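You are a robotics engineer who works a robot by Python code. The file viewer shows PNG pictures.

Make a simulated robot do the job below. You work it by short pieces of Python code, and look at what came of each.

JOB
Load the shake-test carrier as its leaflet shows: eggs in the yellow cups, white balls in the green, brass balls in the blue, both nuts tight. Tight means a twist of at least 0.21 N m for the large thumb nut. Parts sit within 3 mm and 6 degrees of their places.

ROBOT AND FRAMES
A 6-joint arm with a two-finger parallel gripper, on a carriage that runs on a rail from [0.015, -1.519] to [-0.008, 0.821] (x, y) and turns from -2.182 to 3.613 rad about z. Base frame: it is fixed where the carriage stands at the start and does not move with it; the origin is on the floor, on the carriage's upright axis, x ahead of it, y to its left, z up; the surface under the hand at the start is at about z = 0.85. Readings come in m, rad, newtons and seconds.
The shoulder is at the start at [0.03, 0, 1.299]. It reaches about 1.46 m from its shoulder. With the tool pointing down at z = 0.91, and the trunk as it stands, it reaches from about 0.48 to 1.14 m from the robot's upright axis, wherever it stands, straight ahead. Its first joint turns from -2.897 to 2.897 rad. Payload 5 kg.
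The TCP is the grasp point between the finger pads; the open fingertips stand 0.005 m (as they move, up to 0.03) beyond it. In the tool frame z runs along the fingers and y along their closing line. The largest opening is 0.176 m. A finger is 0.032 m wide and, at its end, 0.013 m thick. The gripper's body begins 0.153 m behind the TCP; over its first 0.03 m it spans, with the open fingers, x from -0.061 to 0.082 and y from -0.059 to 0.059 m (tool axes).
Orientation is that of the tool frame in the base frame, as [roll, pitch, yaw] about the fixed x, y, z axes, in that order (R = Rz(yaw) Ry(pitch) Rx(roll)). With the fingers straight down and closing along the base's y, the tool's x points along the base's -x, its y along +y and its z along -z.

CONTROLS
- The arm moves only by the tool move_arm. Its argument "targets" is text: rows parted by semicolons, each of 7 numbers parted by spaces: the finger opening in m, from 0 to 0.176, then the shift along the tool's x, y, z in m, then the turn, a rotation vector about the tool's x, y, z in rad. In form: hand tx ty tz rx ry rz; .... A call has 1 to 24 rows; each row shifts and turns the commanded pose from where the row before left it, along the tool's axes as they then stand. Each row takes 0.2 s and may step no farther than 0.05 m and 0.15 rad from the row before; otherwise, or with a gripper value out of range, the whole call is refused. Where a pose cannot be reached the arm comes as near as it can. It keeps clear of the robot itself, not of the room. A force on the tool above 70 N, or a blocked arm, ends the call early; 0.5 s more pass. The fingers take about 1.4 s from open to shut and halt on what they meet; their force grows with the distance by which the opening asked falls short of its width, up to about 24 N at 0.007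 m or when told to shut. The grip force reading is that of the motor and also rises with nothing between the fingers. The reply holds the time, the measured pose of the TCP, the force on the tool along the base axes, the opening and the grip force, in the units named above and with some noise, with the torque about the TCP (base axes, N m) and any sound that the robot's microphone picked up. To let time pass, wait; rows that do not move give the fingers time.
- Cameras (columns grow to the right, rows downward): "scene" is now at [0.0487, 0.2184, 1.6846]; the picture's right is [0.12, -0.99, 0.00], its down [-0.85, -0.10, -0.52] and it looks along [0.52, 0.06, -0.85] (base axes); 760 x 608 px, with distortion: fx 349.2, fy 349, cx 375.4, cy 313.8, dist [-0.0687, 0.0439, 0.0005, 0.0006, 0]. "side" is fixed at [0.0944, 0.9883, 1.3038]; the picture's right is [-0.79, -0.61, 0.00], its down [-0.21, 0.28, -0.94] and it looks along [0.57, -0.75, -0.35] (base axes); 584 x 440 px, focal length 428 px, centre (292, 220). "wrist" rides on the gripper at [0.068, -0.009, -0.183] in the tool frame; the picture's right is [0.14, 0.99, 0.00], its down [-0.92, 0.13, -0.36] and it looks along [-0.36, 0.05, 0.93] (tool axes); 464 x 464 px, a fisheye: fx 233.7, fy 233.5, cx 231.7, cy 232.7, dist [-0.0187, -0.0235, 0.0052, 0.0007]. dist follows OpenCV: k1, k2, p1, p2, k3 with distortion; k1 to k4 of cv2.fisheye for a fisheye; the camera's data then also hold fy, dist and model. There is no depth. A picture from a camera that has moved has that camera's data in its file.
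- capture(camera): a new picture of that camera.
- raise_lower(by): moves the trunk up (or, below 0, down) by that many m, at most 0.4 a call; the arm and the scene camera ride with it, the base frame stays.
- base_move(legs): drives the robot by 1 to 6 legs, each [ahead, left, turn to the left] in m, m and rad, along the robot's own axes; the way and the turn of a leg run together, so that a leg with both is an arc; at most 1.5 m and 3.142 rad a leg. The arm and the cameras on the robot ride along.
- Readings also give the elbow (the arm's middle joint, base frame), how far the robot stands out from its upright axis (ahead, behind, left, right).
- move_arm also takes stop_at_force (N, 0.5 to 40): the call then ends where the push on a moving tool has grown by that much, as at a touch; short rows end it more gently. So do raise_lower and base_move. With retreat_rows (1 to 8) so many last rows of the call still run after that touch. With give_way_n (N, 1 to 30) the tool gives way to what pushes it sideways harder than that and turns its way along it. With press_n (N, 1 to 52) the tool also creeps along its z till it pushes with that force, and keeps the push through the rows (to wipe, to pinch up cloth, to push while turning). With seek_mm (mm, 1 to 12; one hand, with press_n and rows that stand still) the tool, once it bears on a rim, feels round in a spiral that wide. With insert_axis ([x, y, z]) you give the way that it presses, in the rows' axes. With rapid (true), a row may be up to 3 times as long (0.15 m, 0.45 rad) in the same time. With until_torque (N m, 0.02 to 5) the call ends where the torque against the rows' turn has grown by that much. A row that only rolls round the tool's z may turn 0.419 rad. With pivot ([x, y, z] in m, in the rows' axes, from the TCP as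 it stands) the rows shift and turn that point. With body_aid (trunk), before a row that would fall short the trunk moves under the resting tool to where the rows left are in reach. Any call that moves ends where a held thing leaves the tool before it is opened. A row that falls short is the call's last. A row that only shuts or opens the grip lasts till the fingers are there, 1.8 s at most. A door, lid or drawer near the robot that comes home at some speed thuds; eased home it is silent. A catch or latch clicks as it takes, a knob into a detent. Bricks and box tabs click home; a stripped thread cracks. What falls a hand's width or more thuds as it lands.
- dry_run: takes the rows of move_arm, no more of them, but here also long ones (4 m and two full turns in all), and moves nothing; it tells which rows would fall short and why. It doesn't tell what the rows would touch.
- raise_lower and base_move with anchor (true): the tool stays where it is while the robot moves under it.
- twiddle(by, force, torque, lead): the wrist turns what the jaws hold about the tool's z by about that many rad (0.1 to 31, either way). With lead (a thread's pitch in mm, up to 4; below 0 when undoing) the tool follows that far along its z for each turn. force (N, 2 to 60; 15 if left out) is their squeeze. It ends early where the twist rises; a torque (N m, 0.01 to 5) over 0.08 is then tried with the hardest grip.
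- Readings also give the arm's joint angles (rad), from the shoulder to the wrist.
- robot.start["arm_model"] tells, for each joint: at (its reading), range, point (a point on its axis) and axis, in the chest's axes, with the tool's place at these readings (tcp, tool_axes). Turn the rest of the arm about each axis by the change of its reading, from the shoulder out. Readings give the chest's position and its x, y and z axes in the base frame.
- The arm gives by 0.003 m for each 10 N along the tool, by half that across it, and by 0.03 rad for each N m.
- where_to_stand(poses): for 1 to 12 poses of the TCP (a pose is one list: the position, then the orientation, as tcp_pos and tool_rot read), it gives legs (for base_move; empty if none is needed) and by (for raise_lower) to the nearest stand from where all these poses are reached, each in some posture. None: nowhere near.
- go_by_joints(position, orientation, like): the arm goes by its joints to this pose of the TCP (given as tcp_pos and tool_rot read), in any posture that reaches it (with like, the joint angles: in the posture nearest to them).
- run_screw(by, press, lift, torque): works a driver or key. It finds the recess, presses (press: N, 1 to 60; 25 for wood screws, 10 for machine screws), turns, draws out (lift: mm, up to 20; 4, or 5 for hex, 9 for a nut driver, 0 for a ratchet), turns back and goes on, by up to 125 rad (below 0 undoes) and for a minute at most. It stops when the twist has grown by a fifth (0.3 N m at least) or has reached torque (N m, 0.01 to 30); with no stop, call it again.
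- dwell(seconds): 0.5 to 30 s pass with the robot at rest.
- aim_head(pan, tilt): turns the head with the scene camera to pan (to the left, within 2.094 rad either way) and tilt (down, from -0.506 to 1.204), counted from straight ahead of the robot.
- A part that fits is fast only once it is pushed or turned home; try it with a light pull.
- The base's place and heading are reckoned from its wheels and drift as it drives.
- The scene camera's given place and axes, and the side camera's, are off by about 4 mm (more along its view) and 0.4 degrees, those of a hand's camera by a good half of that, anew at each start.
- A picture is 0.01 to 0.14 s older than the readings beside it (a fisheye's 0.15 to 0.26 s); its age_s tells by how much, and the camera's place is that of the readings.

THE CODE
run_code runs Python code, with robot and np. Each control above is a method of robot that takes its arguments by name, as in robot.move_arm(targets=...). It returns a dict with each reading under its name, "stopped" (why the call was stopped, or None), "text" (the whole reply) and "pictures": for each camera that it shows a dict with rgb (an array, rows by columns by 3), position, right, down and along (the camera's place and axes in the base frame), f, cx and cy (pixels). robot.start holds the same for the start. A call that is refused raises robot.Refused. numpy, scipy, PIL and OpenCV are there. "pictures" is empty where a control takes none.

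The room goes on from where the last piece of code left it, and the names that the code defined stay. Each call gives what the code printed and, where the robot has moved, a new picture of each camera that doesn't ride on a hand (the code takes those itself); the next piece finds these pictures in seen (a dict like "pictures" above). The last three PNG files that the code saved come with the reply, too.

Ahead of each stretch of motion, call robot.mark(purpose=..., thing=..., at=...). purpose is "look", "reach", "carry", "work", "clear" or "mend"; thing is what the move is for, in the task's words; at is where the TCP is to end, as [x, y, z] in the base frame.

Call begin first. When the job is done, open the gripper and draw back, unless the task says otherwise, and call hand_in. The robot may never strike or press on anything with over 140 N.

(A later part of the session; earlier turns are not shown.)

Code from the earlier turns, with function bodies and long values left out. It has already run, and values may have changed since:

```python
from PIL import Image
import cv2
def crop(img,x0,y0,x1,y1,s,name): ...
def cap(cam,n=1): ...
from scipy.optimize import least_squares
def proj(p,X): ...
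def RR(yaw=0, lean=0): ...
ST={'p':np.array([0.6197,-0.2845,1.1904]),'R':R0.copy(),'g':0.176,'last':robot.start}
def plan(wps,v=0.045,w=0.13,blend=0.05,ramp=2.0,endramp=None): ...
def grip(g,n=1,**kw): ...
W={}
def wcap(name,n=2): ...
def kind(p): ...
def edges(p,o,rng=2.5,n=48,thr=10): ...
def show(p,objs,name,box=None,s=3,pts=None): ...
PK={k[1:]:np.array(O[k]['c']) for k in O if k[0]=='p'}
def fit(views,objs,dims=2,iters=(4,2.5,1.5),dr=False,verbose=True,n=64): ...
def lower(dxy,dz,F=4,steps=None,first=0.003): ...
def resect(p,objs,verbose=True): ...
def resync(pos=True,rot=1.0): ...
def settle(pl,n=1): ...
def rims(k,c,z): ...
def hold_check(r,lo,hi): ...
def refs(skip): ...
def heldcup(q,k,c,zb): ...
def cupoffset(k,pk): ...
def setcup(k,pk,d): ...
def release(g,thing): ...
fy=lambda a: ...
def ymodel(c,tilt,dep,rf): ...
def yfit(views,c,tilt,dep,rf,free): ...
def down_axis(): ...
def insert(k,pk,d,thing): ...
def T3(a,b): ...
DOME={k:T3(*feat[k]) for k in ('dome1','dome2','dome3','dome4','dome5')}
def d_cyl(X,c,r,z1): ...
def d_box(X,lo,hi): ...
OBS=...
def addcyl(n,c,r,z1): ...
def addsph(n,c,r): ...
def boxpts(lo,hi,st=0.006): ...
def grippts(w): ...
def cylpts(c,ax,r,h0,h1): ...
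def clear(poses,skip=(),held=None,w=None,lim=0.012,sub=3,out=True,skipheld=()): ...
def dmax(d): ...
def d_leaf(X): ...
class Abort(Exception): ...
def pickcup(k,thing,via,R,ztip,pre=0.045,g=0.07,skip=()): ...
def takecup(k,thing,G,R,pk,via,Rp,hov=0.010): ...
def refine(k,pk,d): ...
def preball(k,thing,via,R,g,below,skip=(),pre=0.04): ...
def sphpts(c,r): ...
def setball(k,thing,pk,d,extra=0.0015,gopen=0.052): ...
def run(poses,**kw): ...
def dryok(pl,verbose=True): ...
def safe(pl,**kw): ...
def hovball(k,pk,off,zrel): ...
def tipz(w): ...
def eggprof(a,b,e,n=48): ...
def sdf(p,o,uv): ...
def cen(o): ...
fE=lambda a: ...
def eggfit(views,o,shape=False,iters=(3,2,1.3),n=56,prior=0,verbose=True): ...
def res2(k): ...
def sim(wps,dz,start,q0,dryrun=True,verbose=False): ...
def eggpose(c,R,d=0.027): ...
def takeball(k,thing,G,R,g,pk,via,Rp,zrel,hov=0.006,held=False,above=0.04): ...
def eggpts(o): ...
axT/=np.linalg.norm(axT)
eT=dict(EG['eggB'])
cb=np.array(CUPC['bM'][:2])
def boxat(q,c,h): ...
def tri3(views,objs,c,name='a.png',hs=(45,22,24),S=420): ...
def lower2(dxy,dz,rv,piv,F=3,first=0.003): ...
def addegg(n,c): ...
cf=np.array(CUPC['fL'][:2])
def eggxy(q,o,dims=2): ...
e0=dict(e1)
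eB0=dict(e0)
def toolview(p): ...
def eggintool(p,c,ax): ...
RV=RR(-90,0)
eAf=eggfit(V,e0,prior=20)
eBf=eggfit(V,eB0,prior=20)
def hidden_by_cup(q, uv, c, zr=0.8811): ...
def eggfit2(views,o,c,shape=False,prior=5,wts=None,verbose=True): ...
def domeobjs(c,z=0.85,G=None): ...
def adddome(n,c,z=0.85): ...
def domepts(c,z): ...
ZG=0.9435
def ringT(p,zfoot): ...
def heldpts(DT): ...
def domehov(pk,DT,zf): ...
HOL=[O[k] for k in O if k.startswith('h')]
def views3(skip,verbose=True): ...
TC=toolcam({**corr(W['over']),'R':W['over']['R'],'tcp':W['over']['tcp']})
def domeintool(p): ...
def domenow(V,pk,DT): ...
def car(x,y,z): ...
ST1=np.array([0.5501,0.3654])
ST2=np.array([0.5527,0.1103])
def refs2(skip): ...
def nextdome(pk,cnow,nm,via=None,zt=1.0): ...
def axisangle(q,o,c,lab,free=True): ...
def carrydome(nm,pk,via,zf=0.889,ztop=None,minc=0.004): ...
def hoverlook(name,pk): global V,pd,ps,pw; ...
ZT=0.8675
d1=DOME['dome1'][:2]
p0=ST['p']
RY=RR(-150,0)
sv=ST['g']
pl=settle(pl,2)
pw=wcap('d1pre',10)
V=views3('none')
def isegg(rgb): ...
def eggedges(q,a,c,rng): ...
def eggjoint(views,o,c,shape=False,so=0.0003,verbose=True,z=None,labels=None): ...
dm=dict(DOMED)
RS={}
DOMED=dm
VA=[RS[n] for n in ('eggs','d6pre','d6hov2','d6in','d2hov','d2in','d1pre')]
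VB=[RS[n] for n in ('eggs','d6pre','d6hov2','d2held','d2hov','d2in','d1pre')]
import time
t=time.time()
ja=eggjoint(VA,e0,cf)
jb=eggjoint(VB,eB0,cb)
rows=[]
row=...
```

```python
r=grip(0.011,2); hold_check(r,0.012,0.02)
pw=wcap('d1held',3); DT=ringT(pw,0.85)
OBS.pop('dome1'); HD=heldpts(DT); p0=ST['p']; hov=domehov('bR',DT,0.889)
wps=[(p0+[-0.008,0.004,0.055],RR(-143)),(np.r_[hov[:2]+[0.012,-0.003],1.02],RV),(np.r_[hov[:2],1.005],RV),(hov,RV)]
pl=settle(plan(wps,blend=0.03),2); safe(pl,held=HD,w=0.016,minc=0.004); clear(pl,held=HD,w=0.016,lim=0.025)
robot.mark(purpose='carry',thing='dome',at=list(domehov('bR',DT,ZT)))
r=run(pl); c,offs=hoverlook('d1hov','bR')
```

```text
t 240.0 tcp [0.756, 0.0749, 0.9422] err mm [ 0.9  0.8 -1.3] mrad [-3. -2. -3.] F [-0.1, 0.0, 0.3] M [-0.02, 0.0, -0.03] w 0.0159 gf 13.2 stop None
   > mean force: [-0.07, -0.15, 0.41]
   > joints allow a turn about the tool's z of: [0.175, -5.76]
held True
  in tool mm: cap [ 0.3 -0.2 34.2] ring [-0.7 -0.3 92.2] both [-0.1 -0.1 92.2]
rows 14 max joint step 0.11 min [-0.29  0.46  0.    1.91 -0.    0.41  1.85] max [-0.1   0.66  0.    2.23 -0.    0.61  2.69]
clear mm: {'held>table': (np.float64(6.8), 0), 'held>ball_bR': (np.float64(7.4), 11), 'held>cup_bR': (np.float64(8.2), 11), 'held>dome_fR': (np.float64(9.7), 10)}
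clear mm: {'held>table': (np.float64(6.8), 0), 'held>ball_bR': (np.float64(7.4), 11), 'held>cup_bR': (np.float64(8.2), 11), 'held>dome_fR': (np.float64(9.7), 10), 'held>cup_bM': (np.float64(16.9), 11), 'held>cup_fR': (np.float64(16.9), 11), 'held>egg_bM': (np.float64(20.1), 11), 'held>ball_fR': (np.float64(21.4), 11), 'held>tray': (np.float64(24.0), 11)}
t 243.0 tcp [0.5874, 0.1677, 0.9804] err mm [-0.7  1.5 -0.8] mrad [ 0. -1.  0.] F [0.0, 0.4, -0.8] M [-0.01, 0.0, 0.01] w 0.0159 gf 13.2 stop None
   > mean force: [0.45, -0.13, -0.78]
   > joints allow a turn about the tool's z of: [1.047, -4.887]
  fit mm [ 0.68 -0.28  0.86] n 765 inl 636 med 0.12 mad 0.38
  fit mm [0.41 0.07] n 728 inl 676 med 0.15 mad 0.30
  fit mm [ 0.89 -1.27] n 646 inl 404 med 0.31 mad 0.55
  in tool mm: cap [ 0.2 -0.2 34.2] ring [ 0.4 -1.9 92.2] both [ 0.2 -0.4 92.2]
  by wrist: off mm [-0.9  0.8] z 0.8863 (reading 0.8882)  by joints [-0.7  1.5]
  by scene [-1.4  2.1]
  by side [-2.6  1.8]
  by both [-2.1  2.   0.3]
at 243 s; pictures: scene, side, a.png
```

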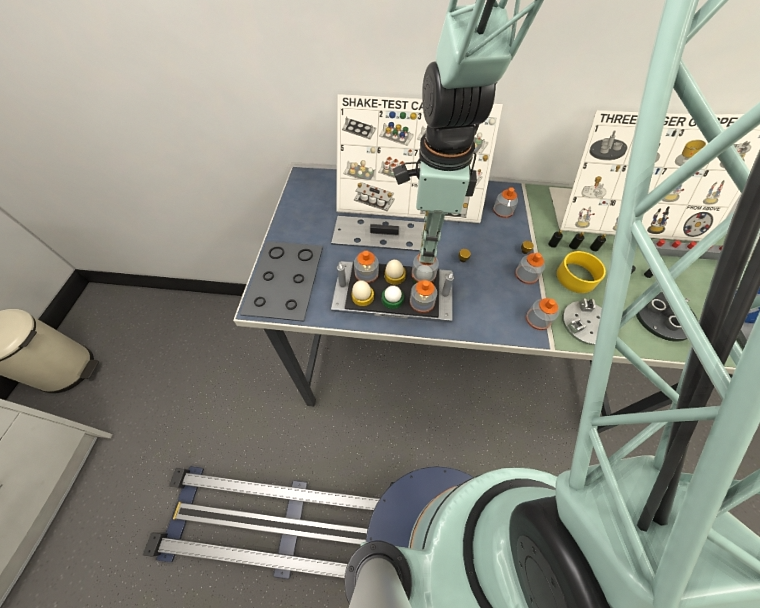

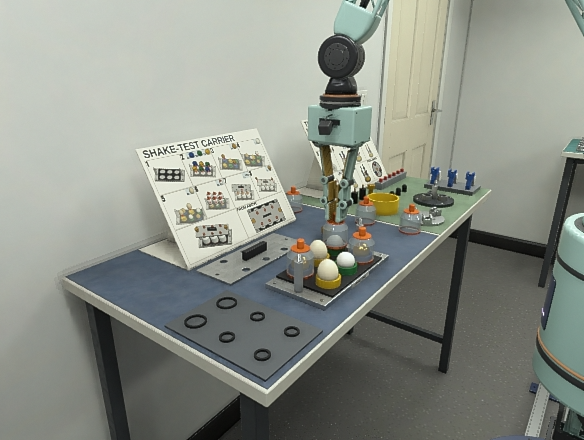

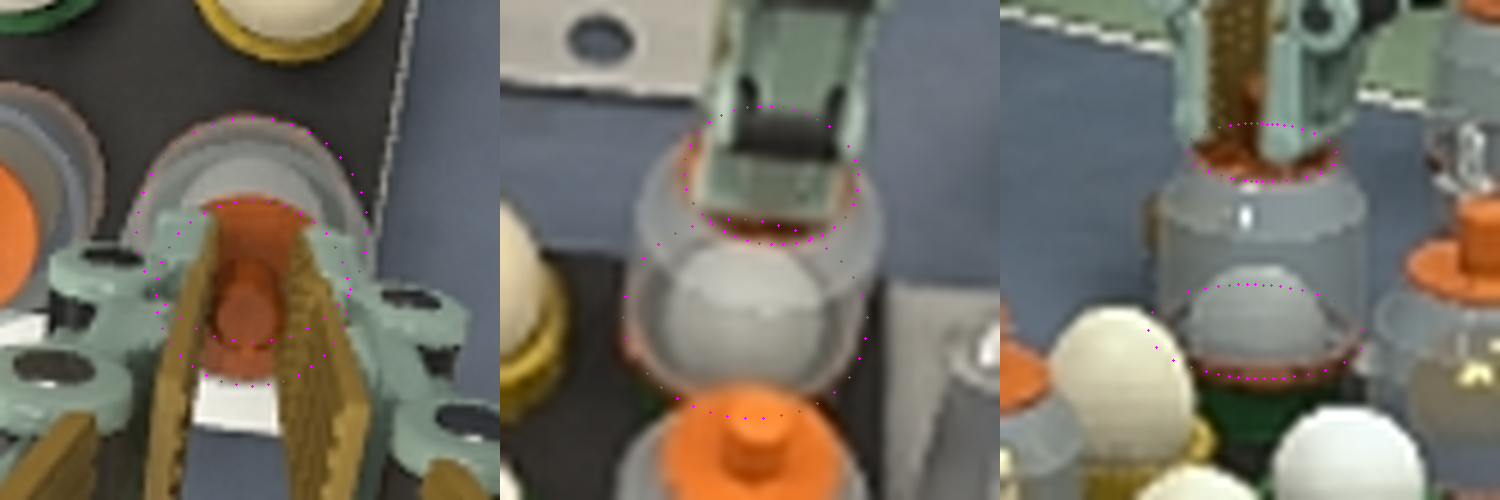

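```python
r=lower([0.0008,-0.0012],0.0235,F=3); ST['R']=RV
c,offs=hoverlook('d1in','bR')
```

```text
t 245.2 tcp [0.589, 0.1646, 0.96] err mm [ 0.1 -0.4  2.3] mrad [ 0. -1.  0.] F [-0.5, -0.3, -1.0] M [-0.02, 0.0, -0.02] w 0.0159 gf 13.5 stop stopped in row 9: the force on the tool changed by as much as was asked; the commanded pose now lies on the row's line, as far along as the tool got
   > joints allow a turn about the tool's z of: [1.047, -4.887]
   > stopped in row 9: the force on the tool changed by as much as was asked; the commanded pose now lies on the row's line, as far along as the tool got
  fit mm [ 0.52  0.31 -0.06] n 765 inl 624 med 0.15 mad 0.43
  fit mm [0.27 0.03] n 729 inl 674 med 0.15 mad 0.30
  fit mm [ 0.86 -1.2 ] n 649 inl 408 med 0.31 mad 0.54
  in tool mm: cap [ 0.1 -0.3 34.2] ring [-0.2 -0.3 92.2] both [ 0.  -0.3 92.2]
  by wrist: off mm [-0.3 -1.1] z 0.8669 (reading 0.8678)  by joints [ 0.9 -1.6]
  by scene [-0.9 -0.2]
  by side [-2.   0.1]
  by both [-1.  -0.5 -0.3]
at 245 s; pictures: scene, side, a.png
```

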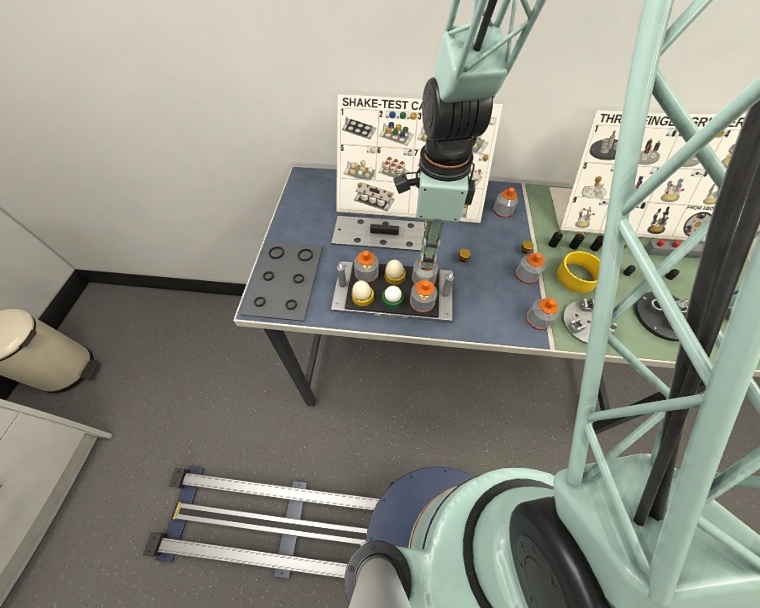

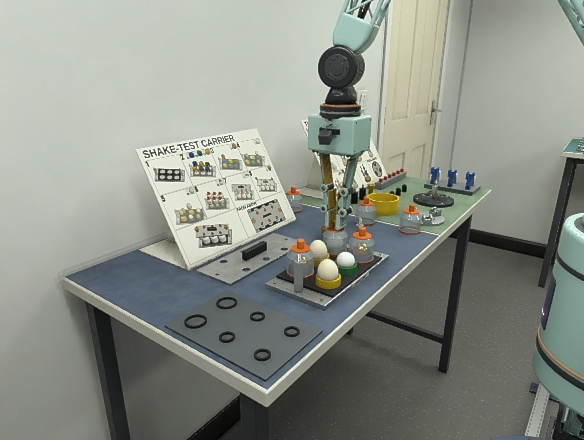

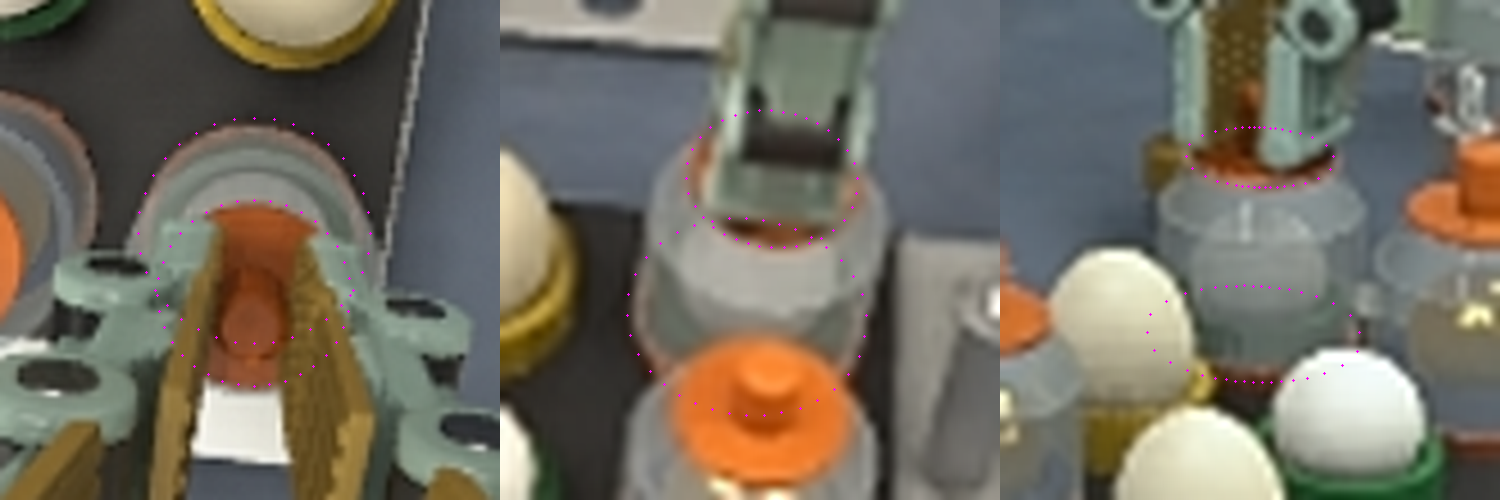

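```python
for n in ('d1hov','d1in'): RS[n]=resect(W[n],[o for o in refs2('bR') if o['t']!='hole'],False)
VA=[RS[n] for n in ('eggs','d6hov2','d2hov','d2in','d1pre','d1hov','d1in')]; VB=[RS[n] for n in ('d6pre','d2held','d2hov','d2in','d1pre','d1hov','d1in')]
print('A'); ja=eggjoint(VA,e0,cf); eggjoint(VA+[V[2]],e0,cf,shape=True)
print('B'); jb=eggjoint(VB,eB0,cb); eggjoint(VB,eB0,cb,shape=True)
for n in ('eggs','d2hov','d2in','d1hov','d1in','d6hov2'):
    x,_=fit(RS[n],rims('Y',cf,0.8811),dims=2,verbose=False); print(n,'cup fL',(cf+x).round(4))
```

```text
A
  c [0.5149 0.3115 0.8921] off [0.9 2.3] tilt [-0.   5.2] sd [0.9 0.6] r 21.5 a 28.0 e 0.09 n [65, 43, 75, 80, 56, 72, 74]
  c [0.5149 0.3114 0.8919] off [0.9 2.2] tilt [-0.5  5.7] sd [0.9 1.1] r 21.5 a 27.8 e 0.08 n [65, 43, 74, 80, 56, 71, 73, 60]
B
  c [0.5877 0.2404 0.8922] off [0.1 2.1] tilt [-1.3  2.6] sd [0.9 0.8] r 21.5 a 28.0 e 0.09 n [82, 77, 63, 66, 68, 42, 43]
  c [0.5877 0.2405 0.892 ] off [0.1 2.2] tilt [-1.5  1.7] sd [1.  1.2] r 21.6 a 28.0 e 0.09 n [82, 75, 64, 67, 68, 41, 43]
eggs cup fL [0.5143 0.3091]
d2hov cup fL [0.5147 0.3094]
d2in cup fL [0.5144 0.3093]
d1hov cup fL [0.5147 0.3094]
d1in cup fL [0.5146 0.3094]
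d6hov2 cup fL [0.5143 0.3092]
at 245 s; pictures: none, as the robot has not moved
```

```python
DOMED['bR']=PK['bR']+[-0.0004,-0.0008]; adddome('dome_bR',DOMED['bR'],ZT); p0=ST['p']; RZ=RR(0,0)
addcyl('studL_',ST1,0.009,0.9265); addcyl('studR_',ST2,0.009,0.9265)
gA=np.array([0.5149,0.3100])
sv=ST['g']; ST['g']=0.03
pl=plan([(np.r_[p0[:2],1.003],RV,0.03),(np.r_[gA,1.0],RZ,0.056),(np.r_[gA,0.942],RZ)],blend=0.022); ST['g']=sv; pl=settle(pl,2); safe(pl,minc=0.002)
clear([(np.r_[gA,0.9175],RZ,0.056)],lim=0.02)
release(0.03,'dome')
robot.mark(purpose='mend',thing='egg',at=[gA[0],gA[1],0.9175])
r=run(pl)
pw=wcap('eA_n0',5); ps=cap('scene',4); pd=cap('side',4); V=views3('none')
a,x,E=eggjoint([V[0]]+VA[2:5],e0,cf)
print('hand by wrist',V[0]['position']-pw['R']@TC['position'],r['tcp_pos'])
tri3(V,[],a['c'],S=500)
```

```text
rows 19 max joint step 0.11 min [-0.57  0.46  0.    2.22 -0.    0.33  0.57] max [-0.29  0.56  0.    2.26 -0.    0.45  1.86]
clear mm: {'studL': (np.float64(5.3), 16), 'dome_bR': (np.float64(5.6), 0), 'studL_': (np.float64(10.1), 16), 'egg_fL': (np.float64(10.5), 16)}
clear mm: {'studL': (np.float64(3.5), 0), 'cup_fL': (np.float64(3.7), 0), 'studL_': (np.float64(5.4), 0), 'egg_fL': (np.float64(5.7), 0), 'cup_fM': (np.float64(6.7), 0), 'ball_fM': (np.float64(11.0), 0), 'tray': (np.float64(19.5), 0)}
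t 246.0 tcp [0.589, 0.1647, 0.9599] err mm [ 0.   0.1 -0.1] mrad [ 0. -1.  0.] F [-0.1, 0.9, -0.4] M [0.0, 0.04, 0.0] w 0.0298 gf 0.1 stop None
   > mean force: [0.13, -0.03, 0.08]
   > joints allow a turn about the tool's z of: [1.047, -4.887]
t 250.0 tcp [0.5143, 0.311, 0.9423] err mm [-0.6  1.   0.3] mrad [ 5. -2. -1.] F [-0.4, 0.2, 0.0] M [0.01, -0.01, 0.03] w 0.0559 gf 0.0 stop None
   > mean force: [0.26, 0.36, -0.35]
   > joints allow a turn about the tool's z of: [2.443, -3.491]
  fit mm [-0.57  0.56  1.58] n 504 inl 371 med 0.01 mad 0.44
  fit mm [ 0.32 -0.31] n 596 inl 505 med 0.07 mad 0.33
  fit mm [ 0.77 -1.85] n 618 inl 337 med 0.34 mad 0.66
  c [0.5149 0.3117 0.8919] off [0.9 2.5] tilt [-0.4  5.9] sd [1.1 0.9] r 21.5 a 28.0 e 0.09 n [63, 75, 80, 56]
hand by wrist [0.5163 0.3114 0.9412] [0.5143, 0.311, 0.9423]
at 250 s; pictures: scene, side, a.png
```

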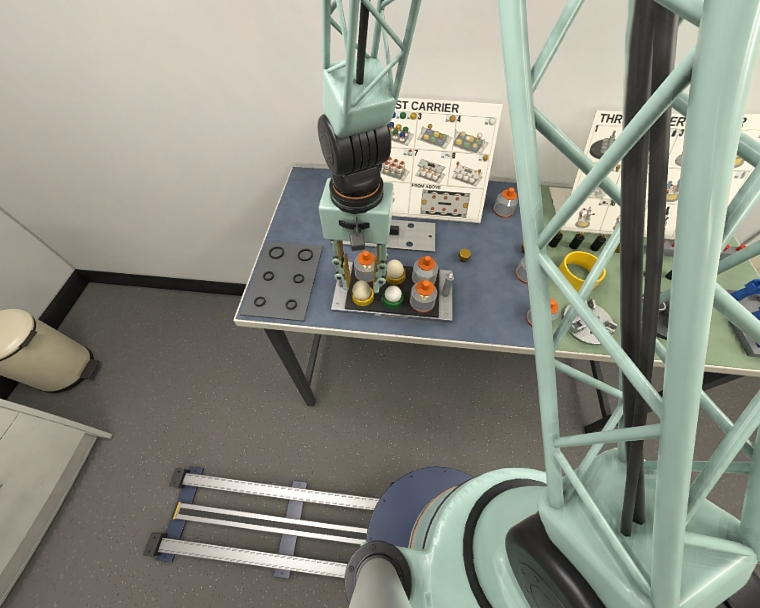

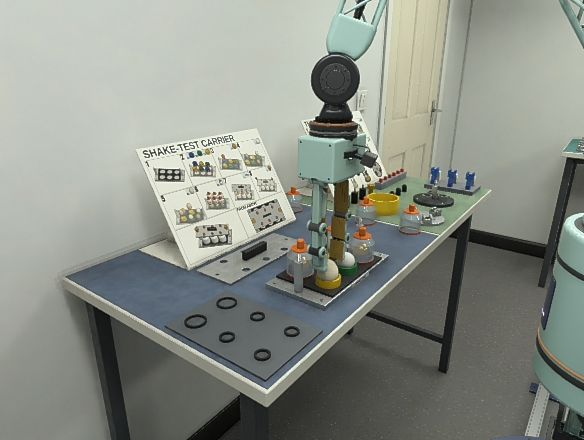

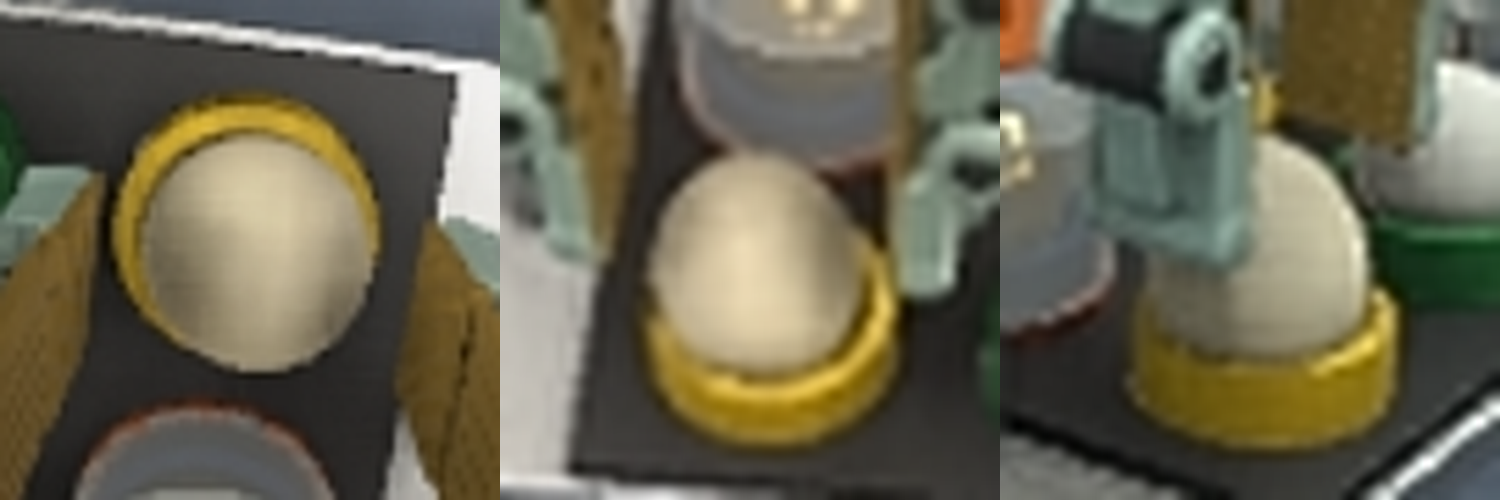

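```python
r=lower([-0.0008,-0.0009],0.0236,F=3,first=0.004); ST['R']=RZ
r=robot.dwell(seconds=0.5); ST['last']=r
def eggrel(name):
    global pw
    pw=wcap(name,5); q=resect(pw,[o for o in refs2('none') if o['t']!='hole'],False)
    x,_=fit(q,rims('Y',cf,0.8811)[:1],dims=2,verbose=False,iters=(2,1.2)); cup=cf+x
    o=dict(ja[0]); xx=np.zeros(2)
    def mk(xx): a=dict(o); a['c']=o['c']+np.r_[xx,0]; return a
    for rng in (3,1.8,1.1):
        pts,gn=edges(q,mk(xx),rng,100,thr=10); s=least_squares(lambda xx:sdf(q,mk(xx),pts)/gn,xx,loss='cauchy',f_scale=0.25,x_scale=0.001); xx=s.x
    a=mk(xx); h=q['position']+pw['R']@(np.array([0,0,0.028])-TC['position'])
    print(name,'cup',cup.round(4),'egg',a['c'][:2].round(4),'egg-cup mm',((a['c'][:2]-cup)*1e3).round(2),'pads mid',h.round(4),'n',len(pts),int((abs(s.fun)<0.4).sum()))
    return q,a,pts
q,a,pts=eggrel('eA_n1'); show(q,[a]+rims('Y',cf,0.8811)[:1],'a.png',boxat(q,a['c'],45),9,pts=pts)
```

```text
t 252.0 tcp [0.5144, 0.3093, 0.918] err mm [ 0.3  0.2 -0.4] mrad [ 5. -2. -1.] F [-0.1, 0.2, 0.3] M [-0.03, 0.0, 0.02] w 0.0559 gf 0.0 stop None
   > joints allow a turn about the tool's z of: [2.443, -3.491]
eA_n1 cup [0.5144 0.3094] egg [0.5146 0.3114] egg-cup mm [0.2  1.92] pads mid [0.5142 0.3114 0.8885] n 91 76
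at 252 s; pictures: scene, side, a.png
```

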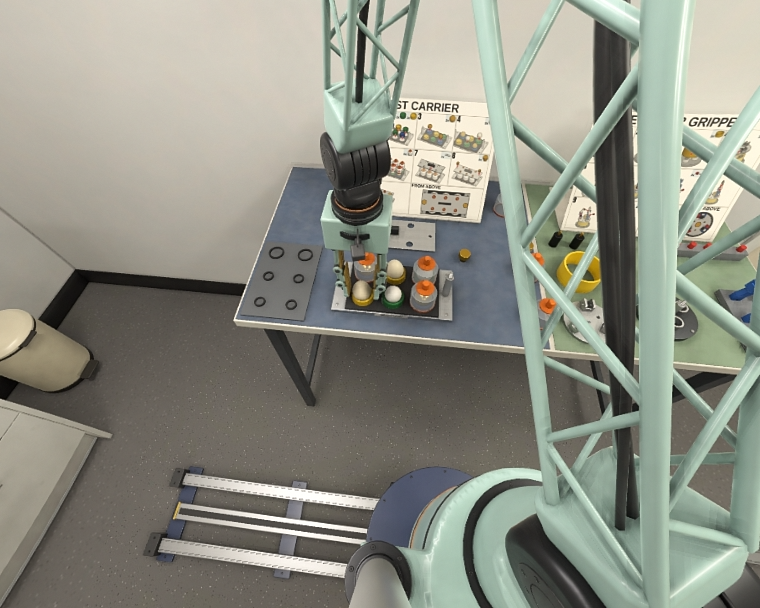

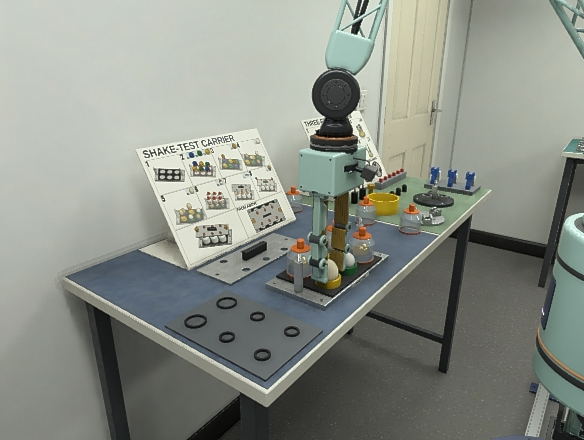

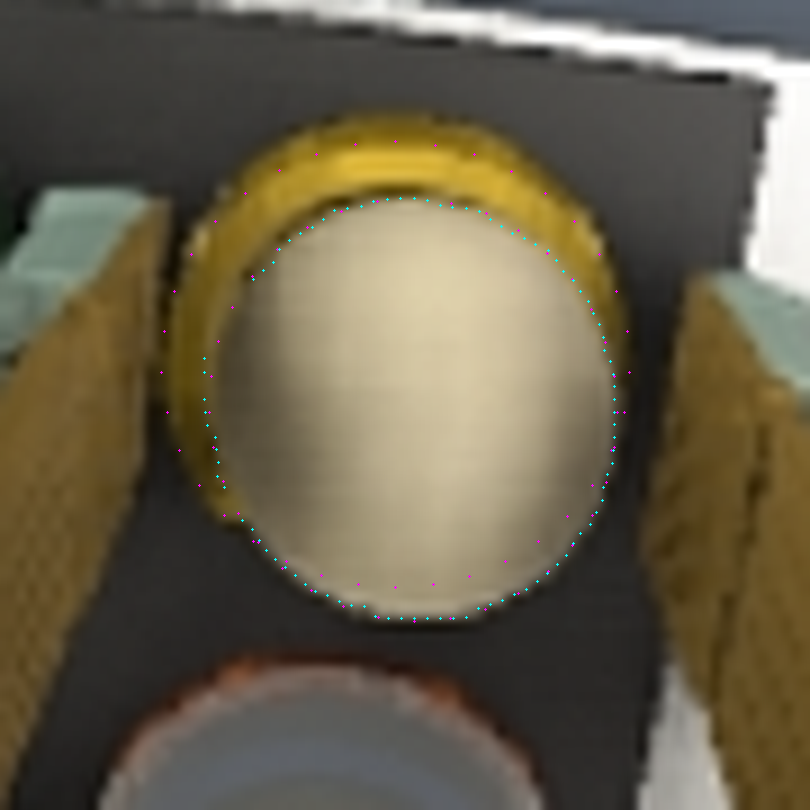

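```python
def tview(p):
    q=dict(p)
    for k in ('position','right','down','along'): q[k]=TC[k]
    return q
def eggT(p,c,ax,z=None):
    o=dict(eT); o['c']=np.array(c,float); o['ax']=np.array(ax)/np.linalg.norm(ax); q=tview(p); xx=np.zeros(2)
    def mk(xx): a=dict(o); a['c']=o['c']+np.r_[xx,0]; return a
    for rng in (3,1.8,1.1):
        pts,gn=edges(q,mk(xx),rng,100,thr=14); s=least_squares(lambda xx:sdf(q,mk(xx),pts)/gn,xx,loss='cauchy',f_scale=0.25,x_scale=0.001); xx=s.x
    a=mk(xx); print('  centre in tool mm',(a['c']*1e3).round(2),'widest',((a['c']-0.0025*a['ax'])*1e3).round(2),len(pts),int((abs(s.fun)<0.4).sum())); return a
for n,c_ in (('eA_l2',[0,0,0.0265]),('eA_m4',[-0.008,0,0.0265]),('eB_l2',[0,0,0.0265]),('eB_h',[0,0,0.0265])): print(n); eggT(W[n],c_,axT)
print('now'); eggT(W['eA_n1'],[0,0.001,0.0245],[0,0.09,-1]); print('before'); eggT(W['eA_n0'],[0,0.001,0.049],[0,0.09,-1])
```

```text
eA_l2
  centre in tool mm [ 0.23  0.31 26.5 ] widest [-1.34  0.24 28.44] 63 41
eA_m4
  centre in tool mm [-7.94  0.46 26.5 ] widest [-9.51  0.38 28.44] 43 31
eB_l2
  centre in tool mm [-1.02  0.36 26.5 ] widest [-2.59  0.28 28.44] 62 50
eB_h
  centre in tool mm [-0.99  0.28 26.5 ] widest [-2.57  0.2  28.44] 66 57
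now
  centre in tool mm [-0.35  0.79 24.5 ] widest [-0.35  0.57 26.99] 87 76
before
  centre in tool mm [ 0.94  0.73 49.  ] widest [ 0.94  0.51 51.49] 86 64
at 252 s; pictures: none, as the robot has not moved
```

```python
r=run([(ST['p']+[0,-0.001,0],RZ,0.056),(ST['p']+[0,-0.001,0],RZ,0.040)])
r=grip(0.040,2)
q,a,pts=eggrel('eA_n2'); eggT(pw,[0,0.0003,0.0245],[0,0.04,-1]); show(q,[a]+rims('Y',cf,0.8811)[:1],'a.png',boxat(q,a['c'],45),9,pts=pts)
ims=[]
for nm in ('eA_n1','eA_n2'):
    im=W[nm]['rgb'][130:290,150:310].astype(np.float32); im=255*(im/255)**0.7
    ims.append(np.array(Image.fromarray(im.astype(np.uint8)).resize((720,720),Image.BICUBIC)))
Image.fromarray(np.hstack(ims)).save('b.png')
```

```text
t 253.8 tcp [0.5136, 0.3083, 0.9181] err mm [-0.5  0.2 -0.3] mrad [ 5. -2. -1.] F [-0.1, 0.1, 0.0] M [0.01, 0.04, 0.02] w 0.0428 gf 6.4 stop None
   > joints allow a turn about the tool's z of: [2.443, -3.491]
t 254.3 tcp [0.5136, 0.3083, 0.9181] err mm [-0.5  0.2 -0.3] mrad [ 5. -2. -1.] F [-0.6, -0.1, -0.4] M [0.0, 0.04, -0.01] w 0.0428 gf 6.5 stop None
   > mean force: [-0.02, -0.36, 0.56]
   > joints allow a turn about the tool's z of: [2.443, -3.491]
eA_n2 cup [0.5144 0.3095] egg [0.5148 0.3101] egg-cup mm [0.34 0.6 ] pads mid [0.5143 0.3104 0.8887] n 82 64
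  centre in tool mm [-0.42  0.46 24.5 ] widest [-0.42  0.36 27.  ] 78 63
at 254 s; pictures: scene, side, a.png, b.png
```

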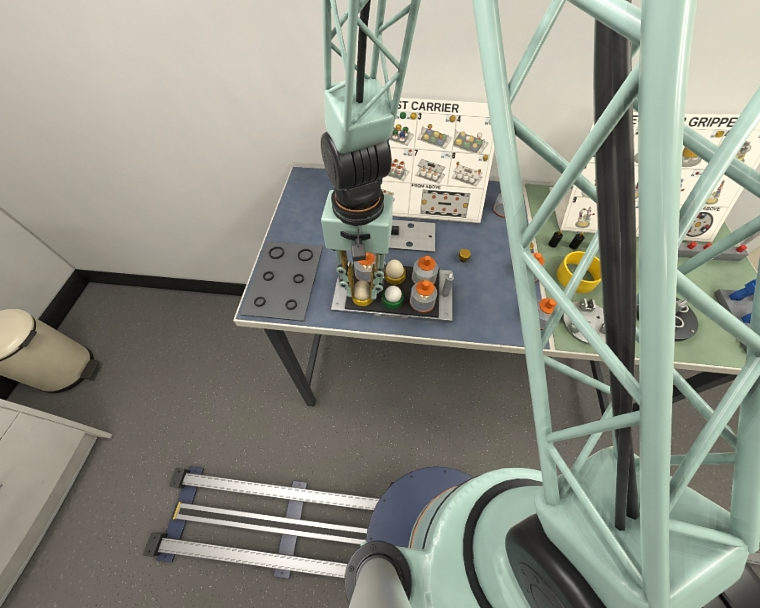

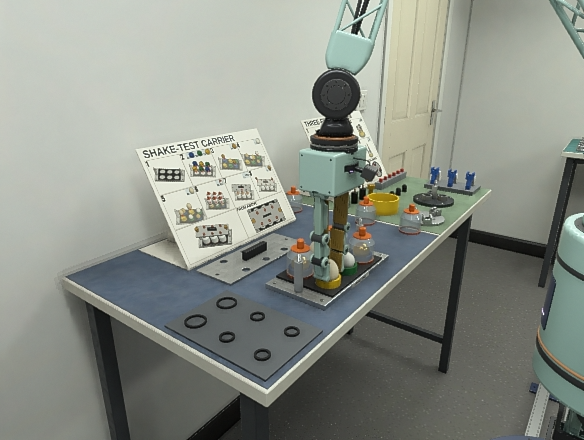

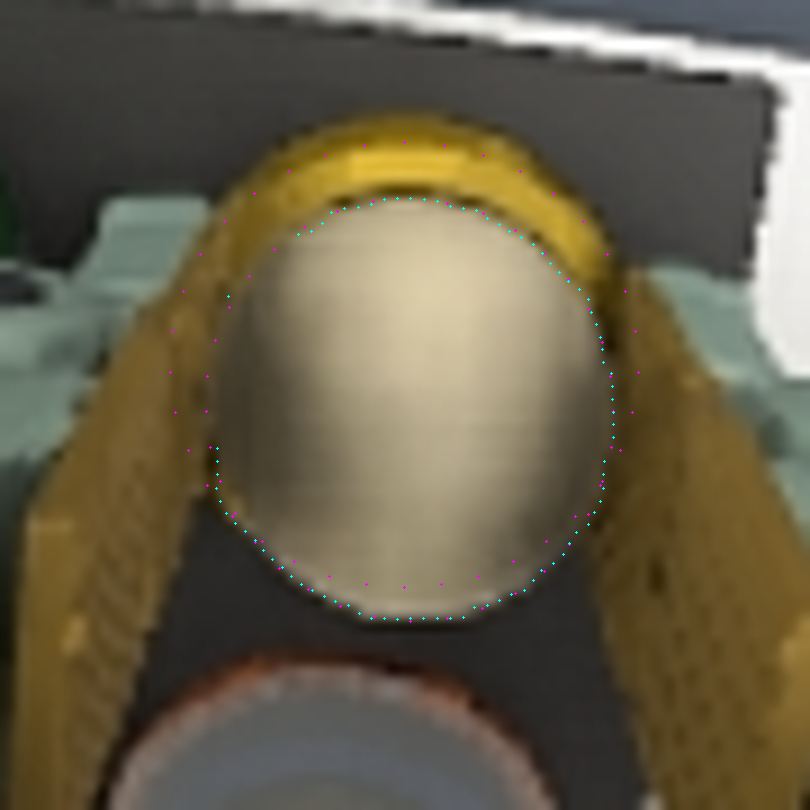

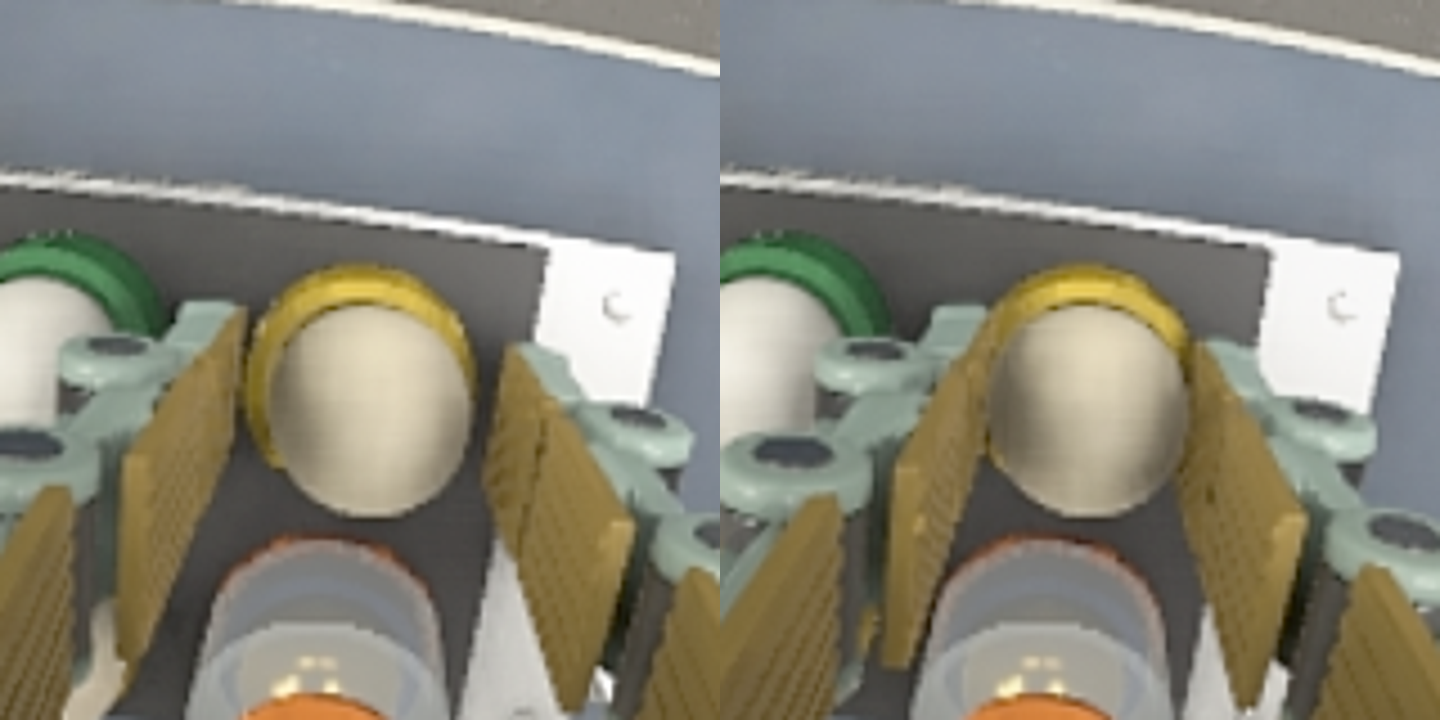

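```python
r=run([(ST['p']+[0,0.0009,0],RZ,0.040)]*3,stop_at_force=2); ST['R']=RZ
q,a,pts=eggrel('eA_n3'); eggT(pw,[0,0.0003,0.0245],[0,0.04,-1])
```

```text
t 255.1 tcp [0.5153, 0.3098, 0.9186] err mm [1.2 0.8 0.2] mrad [ 5. -2. -1.] F [0.3, 0.1, 0.1] M [-0.03, 0.02, -0.01] w 0.0428 gf 6.8 stop None
   > mean force: [-0.06, -0.12, 0.14]
   > joints allow a turn about the tool's z of: [2.443, -3.491]
eA_n3 cup [0.5144 0.3097] egg [0.5146 0.311 ] egg-cup mm [0.2  1.25] pads mid [0.5143 0.3116 0.8885] n 81 69
  centre in tool mm [-0.43  0.42 24.5 ] widest [-0.43  0.32 27.  ] 72 61
at 255 s; pictures: scene, side
```

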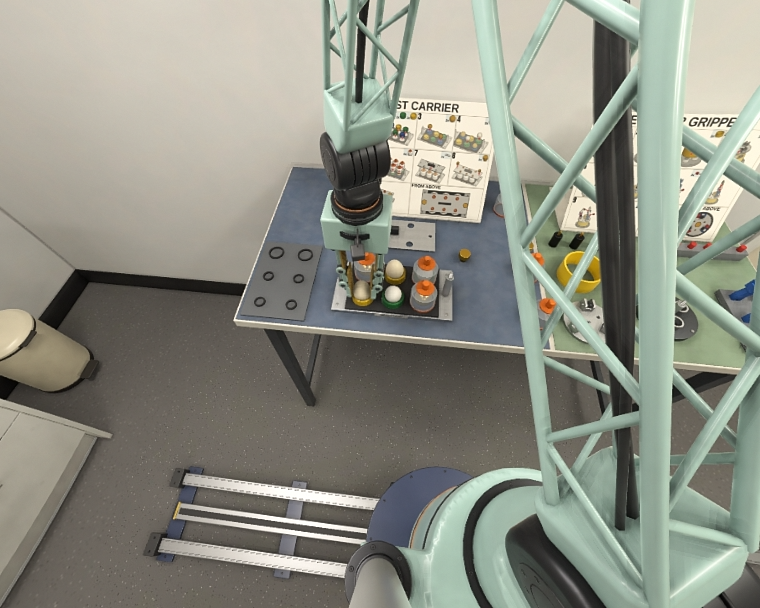

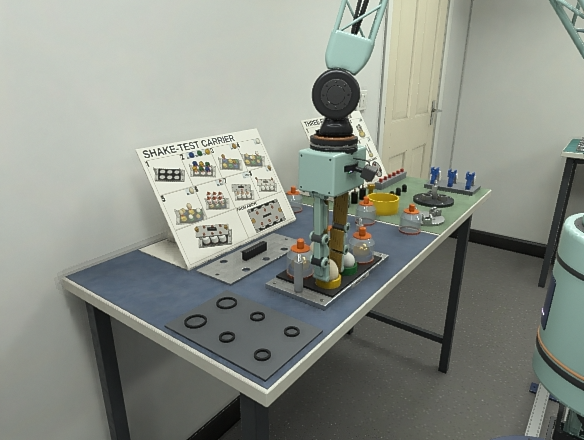

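```python
robot.mark(purpose='clear',thing='egg',at=list(ST['p']+[0,0,0.08]))
r=grip(0.054,4)
q,a,pts=eggrel('eA_n4'); eggT(pw,[0,0.0003,0.0245],[0,0.04,-1])
ims=[]
for nm in ('eA_n1','eA_n3','eA_n4'):
    im=W[nm]['rgb'][175:275,182:282].astype(np.float32); im=255*(im/255)**0.7
    ims.append(np.array(Image.fromarray(im.astype(np.uint8)).resize((500,500),Image.BICUBIC)))
Image.fromarray(np.hstack(ims)).save('b.png')
```

```text
t 256.5 tcp [0.5153, 0.3098, 0.9185] err mm [1.2 0.8 0.1] mrad [ 5. -2. -1.] F [0.5, 0.0, 0.1] M [-0.01, 0.03, -0.01] w 0.0541 gf 0.0 stop None
   > mean force: [-0.06, 0.12, -0.05]
   > joints allow a turn about the tool's z of: [2.443, -3.491]
eA_n4 cup [0.5144 0.3094] egg [0.5145 0.3112] egg-cup mm [0.11 1.84] pads mid [0.5143 0.3115 0.8884] n 95 81
  centre in tool mm [-0.3   0.78 24.5 ] widest [-0.3   0.68 27.  ] 89 77
at 257 s; pictures: scene, side, b.png
```

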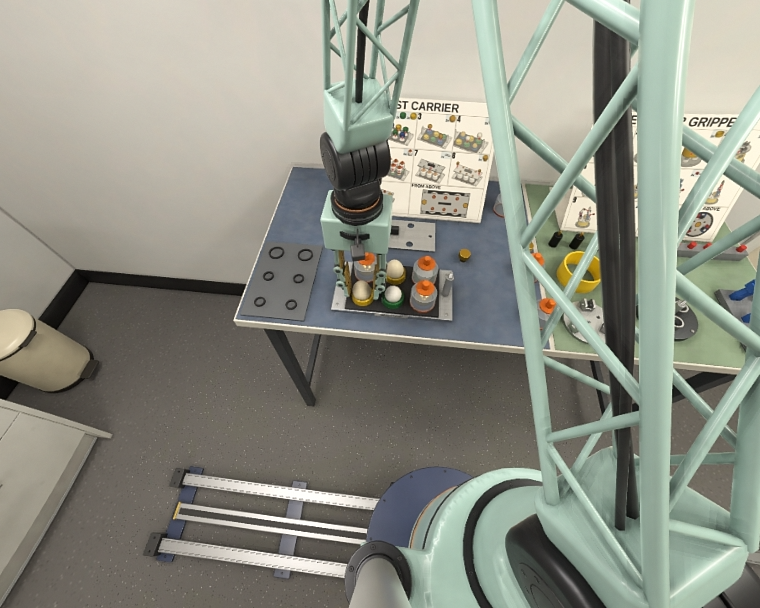

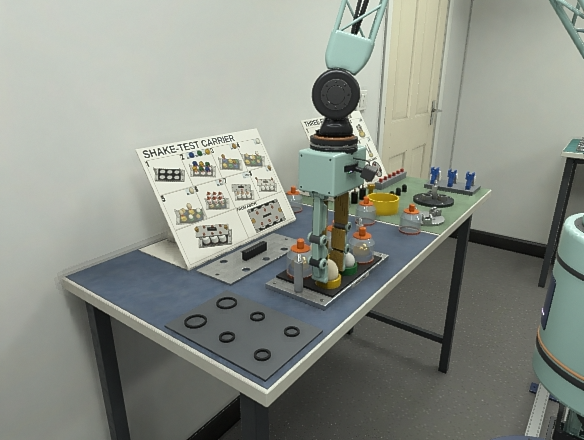

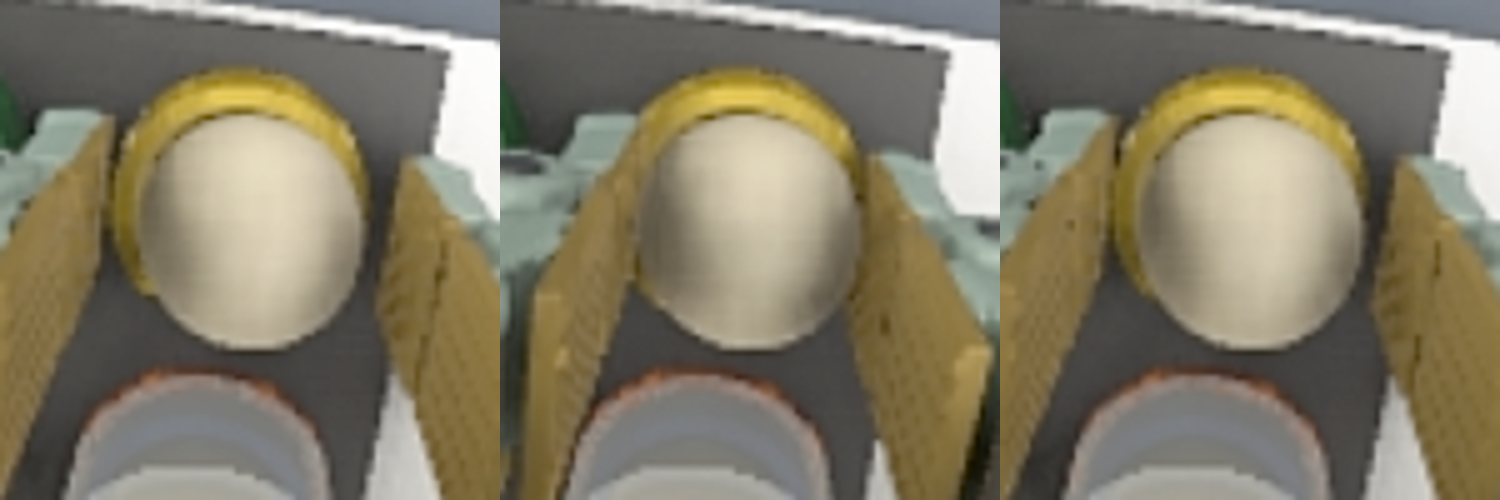

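```python
RV=RZ; p0=ST['p']; d=DOME['dome3'][:2]
pl=plan([(np.r_[p0[:2],1.003],RV,0.054),(np.r_[d,1.003],RV,0.03),(np.r_[d,ZG+0.0005],RV)],blend=0.022); safe(pl,minc=0.002)
robot.mark(purpose='reach',thing='dome',at=list(pl[-1][0]))
r=run(settle(pl)); pw=wcap('d3pre',3); ringT(pw,0.85)
```

```text
rows 15 max joint step 0.09 min [-0.57  0.38  0.    2.25 -0.    0.22 -0.24] max [0.24 0.57 0.   2.42 0.   0.44 0.57]
clear mm: {'dome3': (np.float64(3.5), 14), 'egg_fL': (np.float64(3.8), 0), 'studL': (np.float64(4.7), 0), 'studL_': (np.float64(6.6), 0), 'cup_fL': (np.float64(10.2), 0), 'cup_fM': (np.float64(11.6), 0), 'ball_fM': (np.float64(12.4), 0)}
t 260.1 tcp [0.5124, -0.1187, 0.9431] err mm [-0.   0.3 -0.9] mrad [-1. -0.  2.] F [-0.1, -0.4, 0.0] M [0.0, -0.02, -0.04] w 0.0302 gf 0.1 stop None
   > joints allow a turn about the tool's z of: [3.316, -2.793]
  in tool mm: cap [-1.1 -2.  35.1] ring [-1.6 -1.9 93.1] both [-1.3 -2.  93.1]
at 260 s; pictures: scene, side
```

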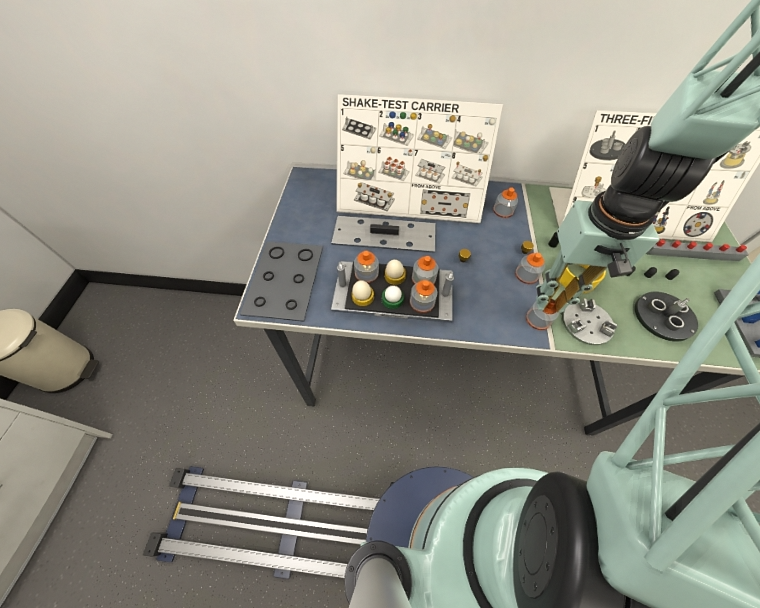

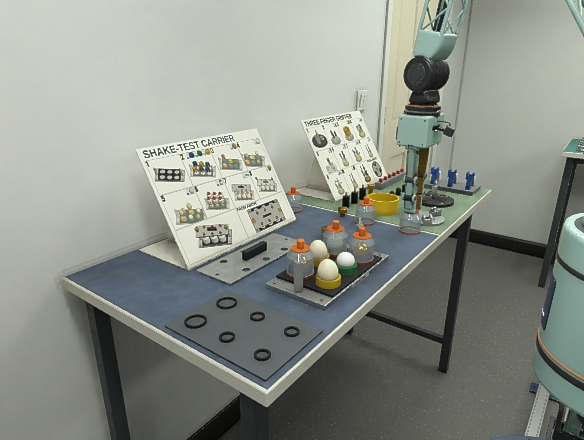

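```python
r=run([(ST['p']+[0.0005,-0.0017,0],RV,0.011)]); r=grip(0.011,2); hold_check(r,0.012,0.02)
pw=wcap('d3held',3); DT=ringT(pw,0.85); p0=ST['p']
pl=carrydome('dome3','fL',[(p0[0]+0.003,p0[1]+0.012,1.02),(0.525,0.03,1.055)],zf=0.908,ztop=1.055)
robot.mark(purpose='carry',thing='dome',at=list(domehov('fL',DT,ZT)))
r=run(pl); c,offs=hoverlook('d3hov','fL')
```

```text
t 261.0 tcp [0.5121, -0.1199, 0.9435] err mm [-0.8  0.8 -0.5] mrad [-1. -2.  2.] F [-1.0, -0.2, -0.8] M [-0.01, 0.0, 0.01] w 0.0156 gf 13.8 stop None
   > joints allow a turn about the tool's z of: [3.316, -2.793]
t 261.5 tcp [0.5121, -0.1199, 0.9431] err mm [-0.8  0.8 -0.9] mrad [-1. -0.  2.] F [-1.0, -0.4, 0.5] M [-0.03, 0.0, 0.04] w 0.0156 gf 13.4 stop None
   > mean force: [-0.02, 0.06, -0.22]
   > joints allow a turn about the tool's z of: [3.316, -2.793]
held True
  in tool mm: cap [-0.5  0.1 35.1] ring [-0.9 -0.4 93.1] both [-0.6 -0.3 93.1]
rows 16 max joint step 0.09 min [-0.57  0.31  0.    2.21 -0.    0.26 -0.24] max [0.24 0.47 0.   2.41 0.   0.54 0.57]
clear mm: {'held>table': (np.float64(6.8), 0), 'held>egg_fL': (np.float64(9.4), 13), 'held>dome_bL': (np.float64(9.4), 13)}
clear mm: {'held>table': (np.float64(6.8), 0), 'held>egg_fL': (np.float64(9.4), 13), 'held>dome_bL': (np.float64(9.4), 13), 'held>studR': (np.float64(15.9), 6), 'held>dome_fR': (np.float64(17.4), 7), 'held>studL': (np.float64(24.5), 12)}
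t 264.8 tcp [0.5136, 0.309, 1.0006] err mm [-0.6 -0.5 -0.5] mrad [ 2. -2.  2.] F [-1.2, -0.1, -0.6] M [0.0, -0.04, -0.01] w 0.0156 gf 13.1 stop None
   > mean force: [0.5, -0.31, -1.19]
   > joints allow a turn about the tool's z of: [2.443, -3.491]
  fit mm [-1.   -1.76  2.03] n 580 inl 407 med 0.11 mad 0.46
  fit mm [ 0.52 -0.27] n 646 inl 564 med 0.14 mad 0.36
  fit mm [ 1.33 -1.99] n 565 inl 307 med 0.35 mad 0.69
  in tool mm: cap [-0.5  0.  35.1] ring [ 1.  -1.7 93.1] both [-0.4 -0.4 93.1]
  by wrist: off mm [0.9 2.1] z 0.9061 (reading 0.9075)  by joints [-0.4 -0.3]
  by scene [0.6 1.1]
  by side [-0.7  1.7]
  by both [0.1 1.1 0.5]
at 265 s; pictures: scene, side, a.png
```

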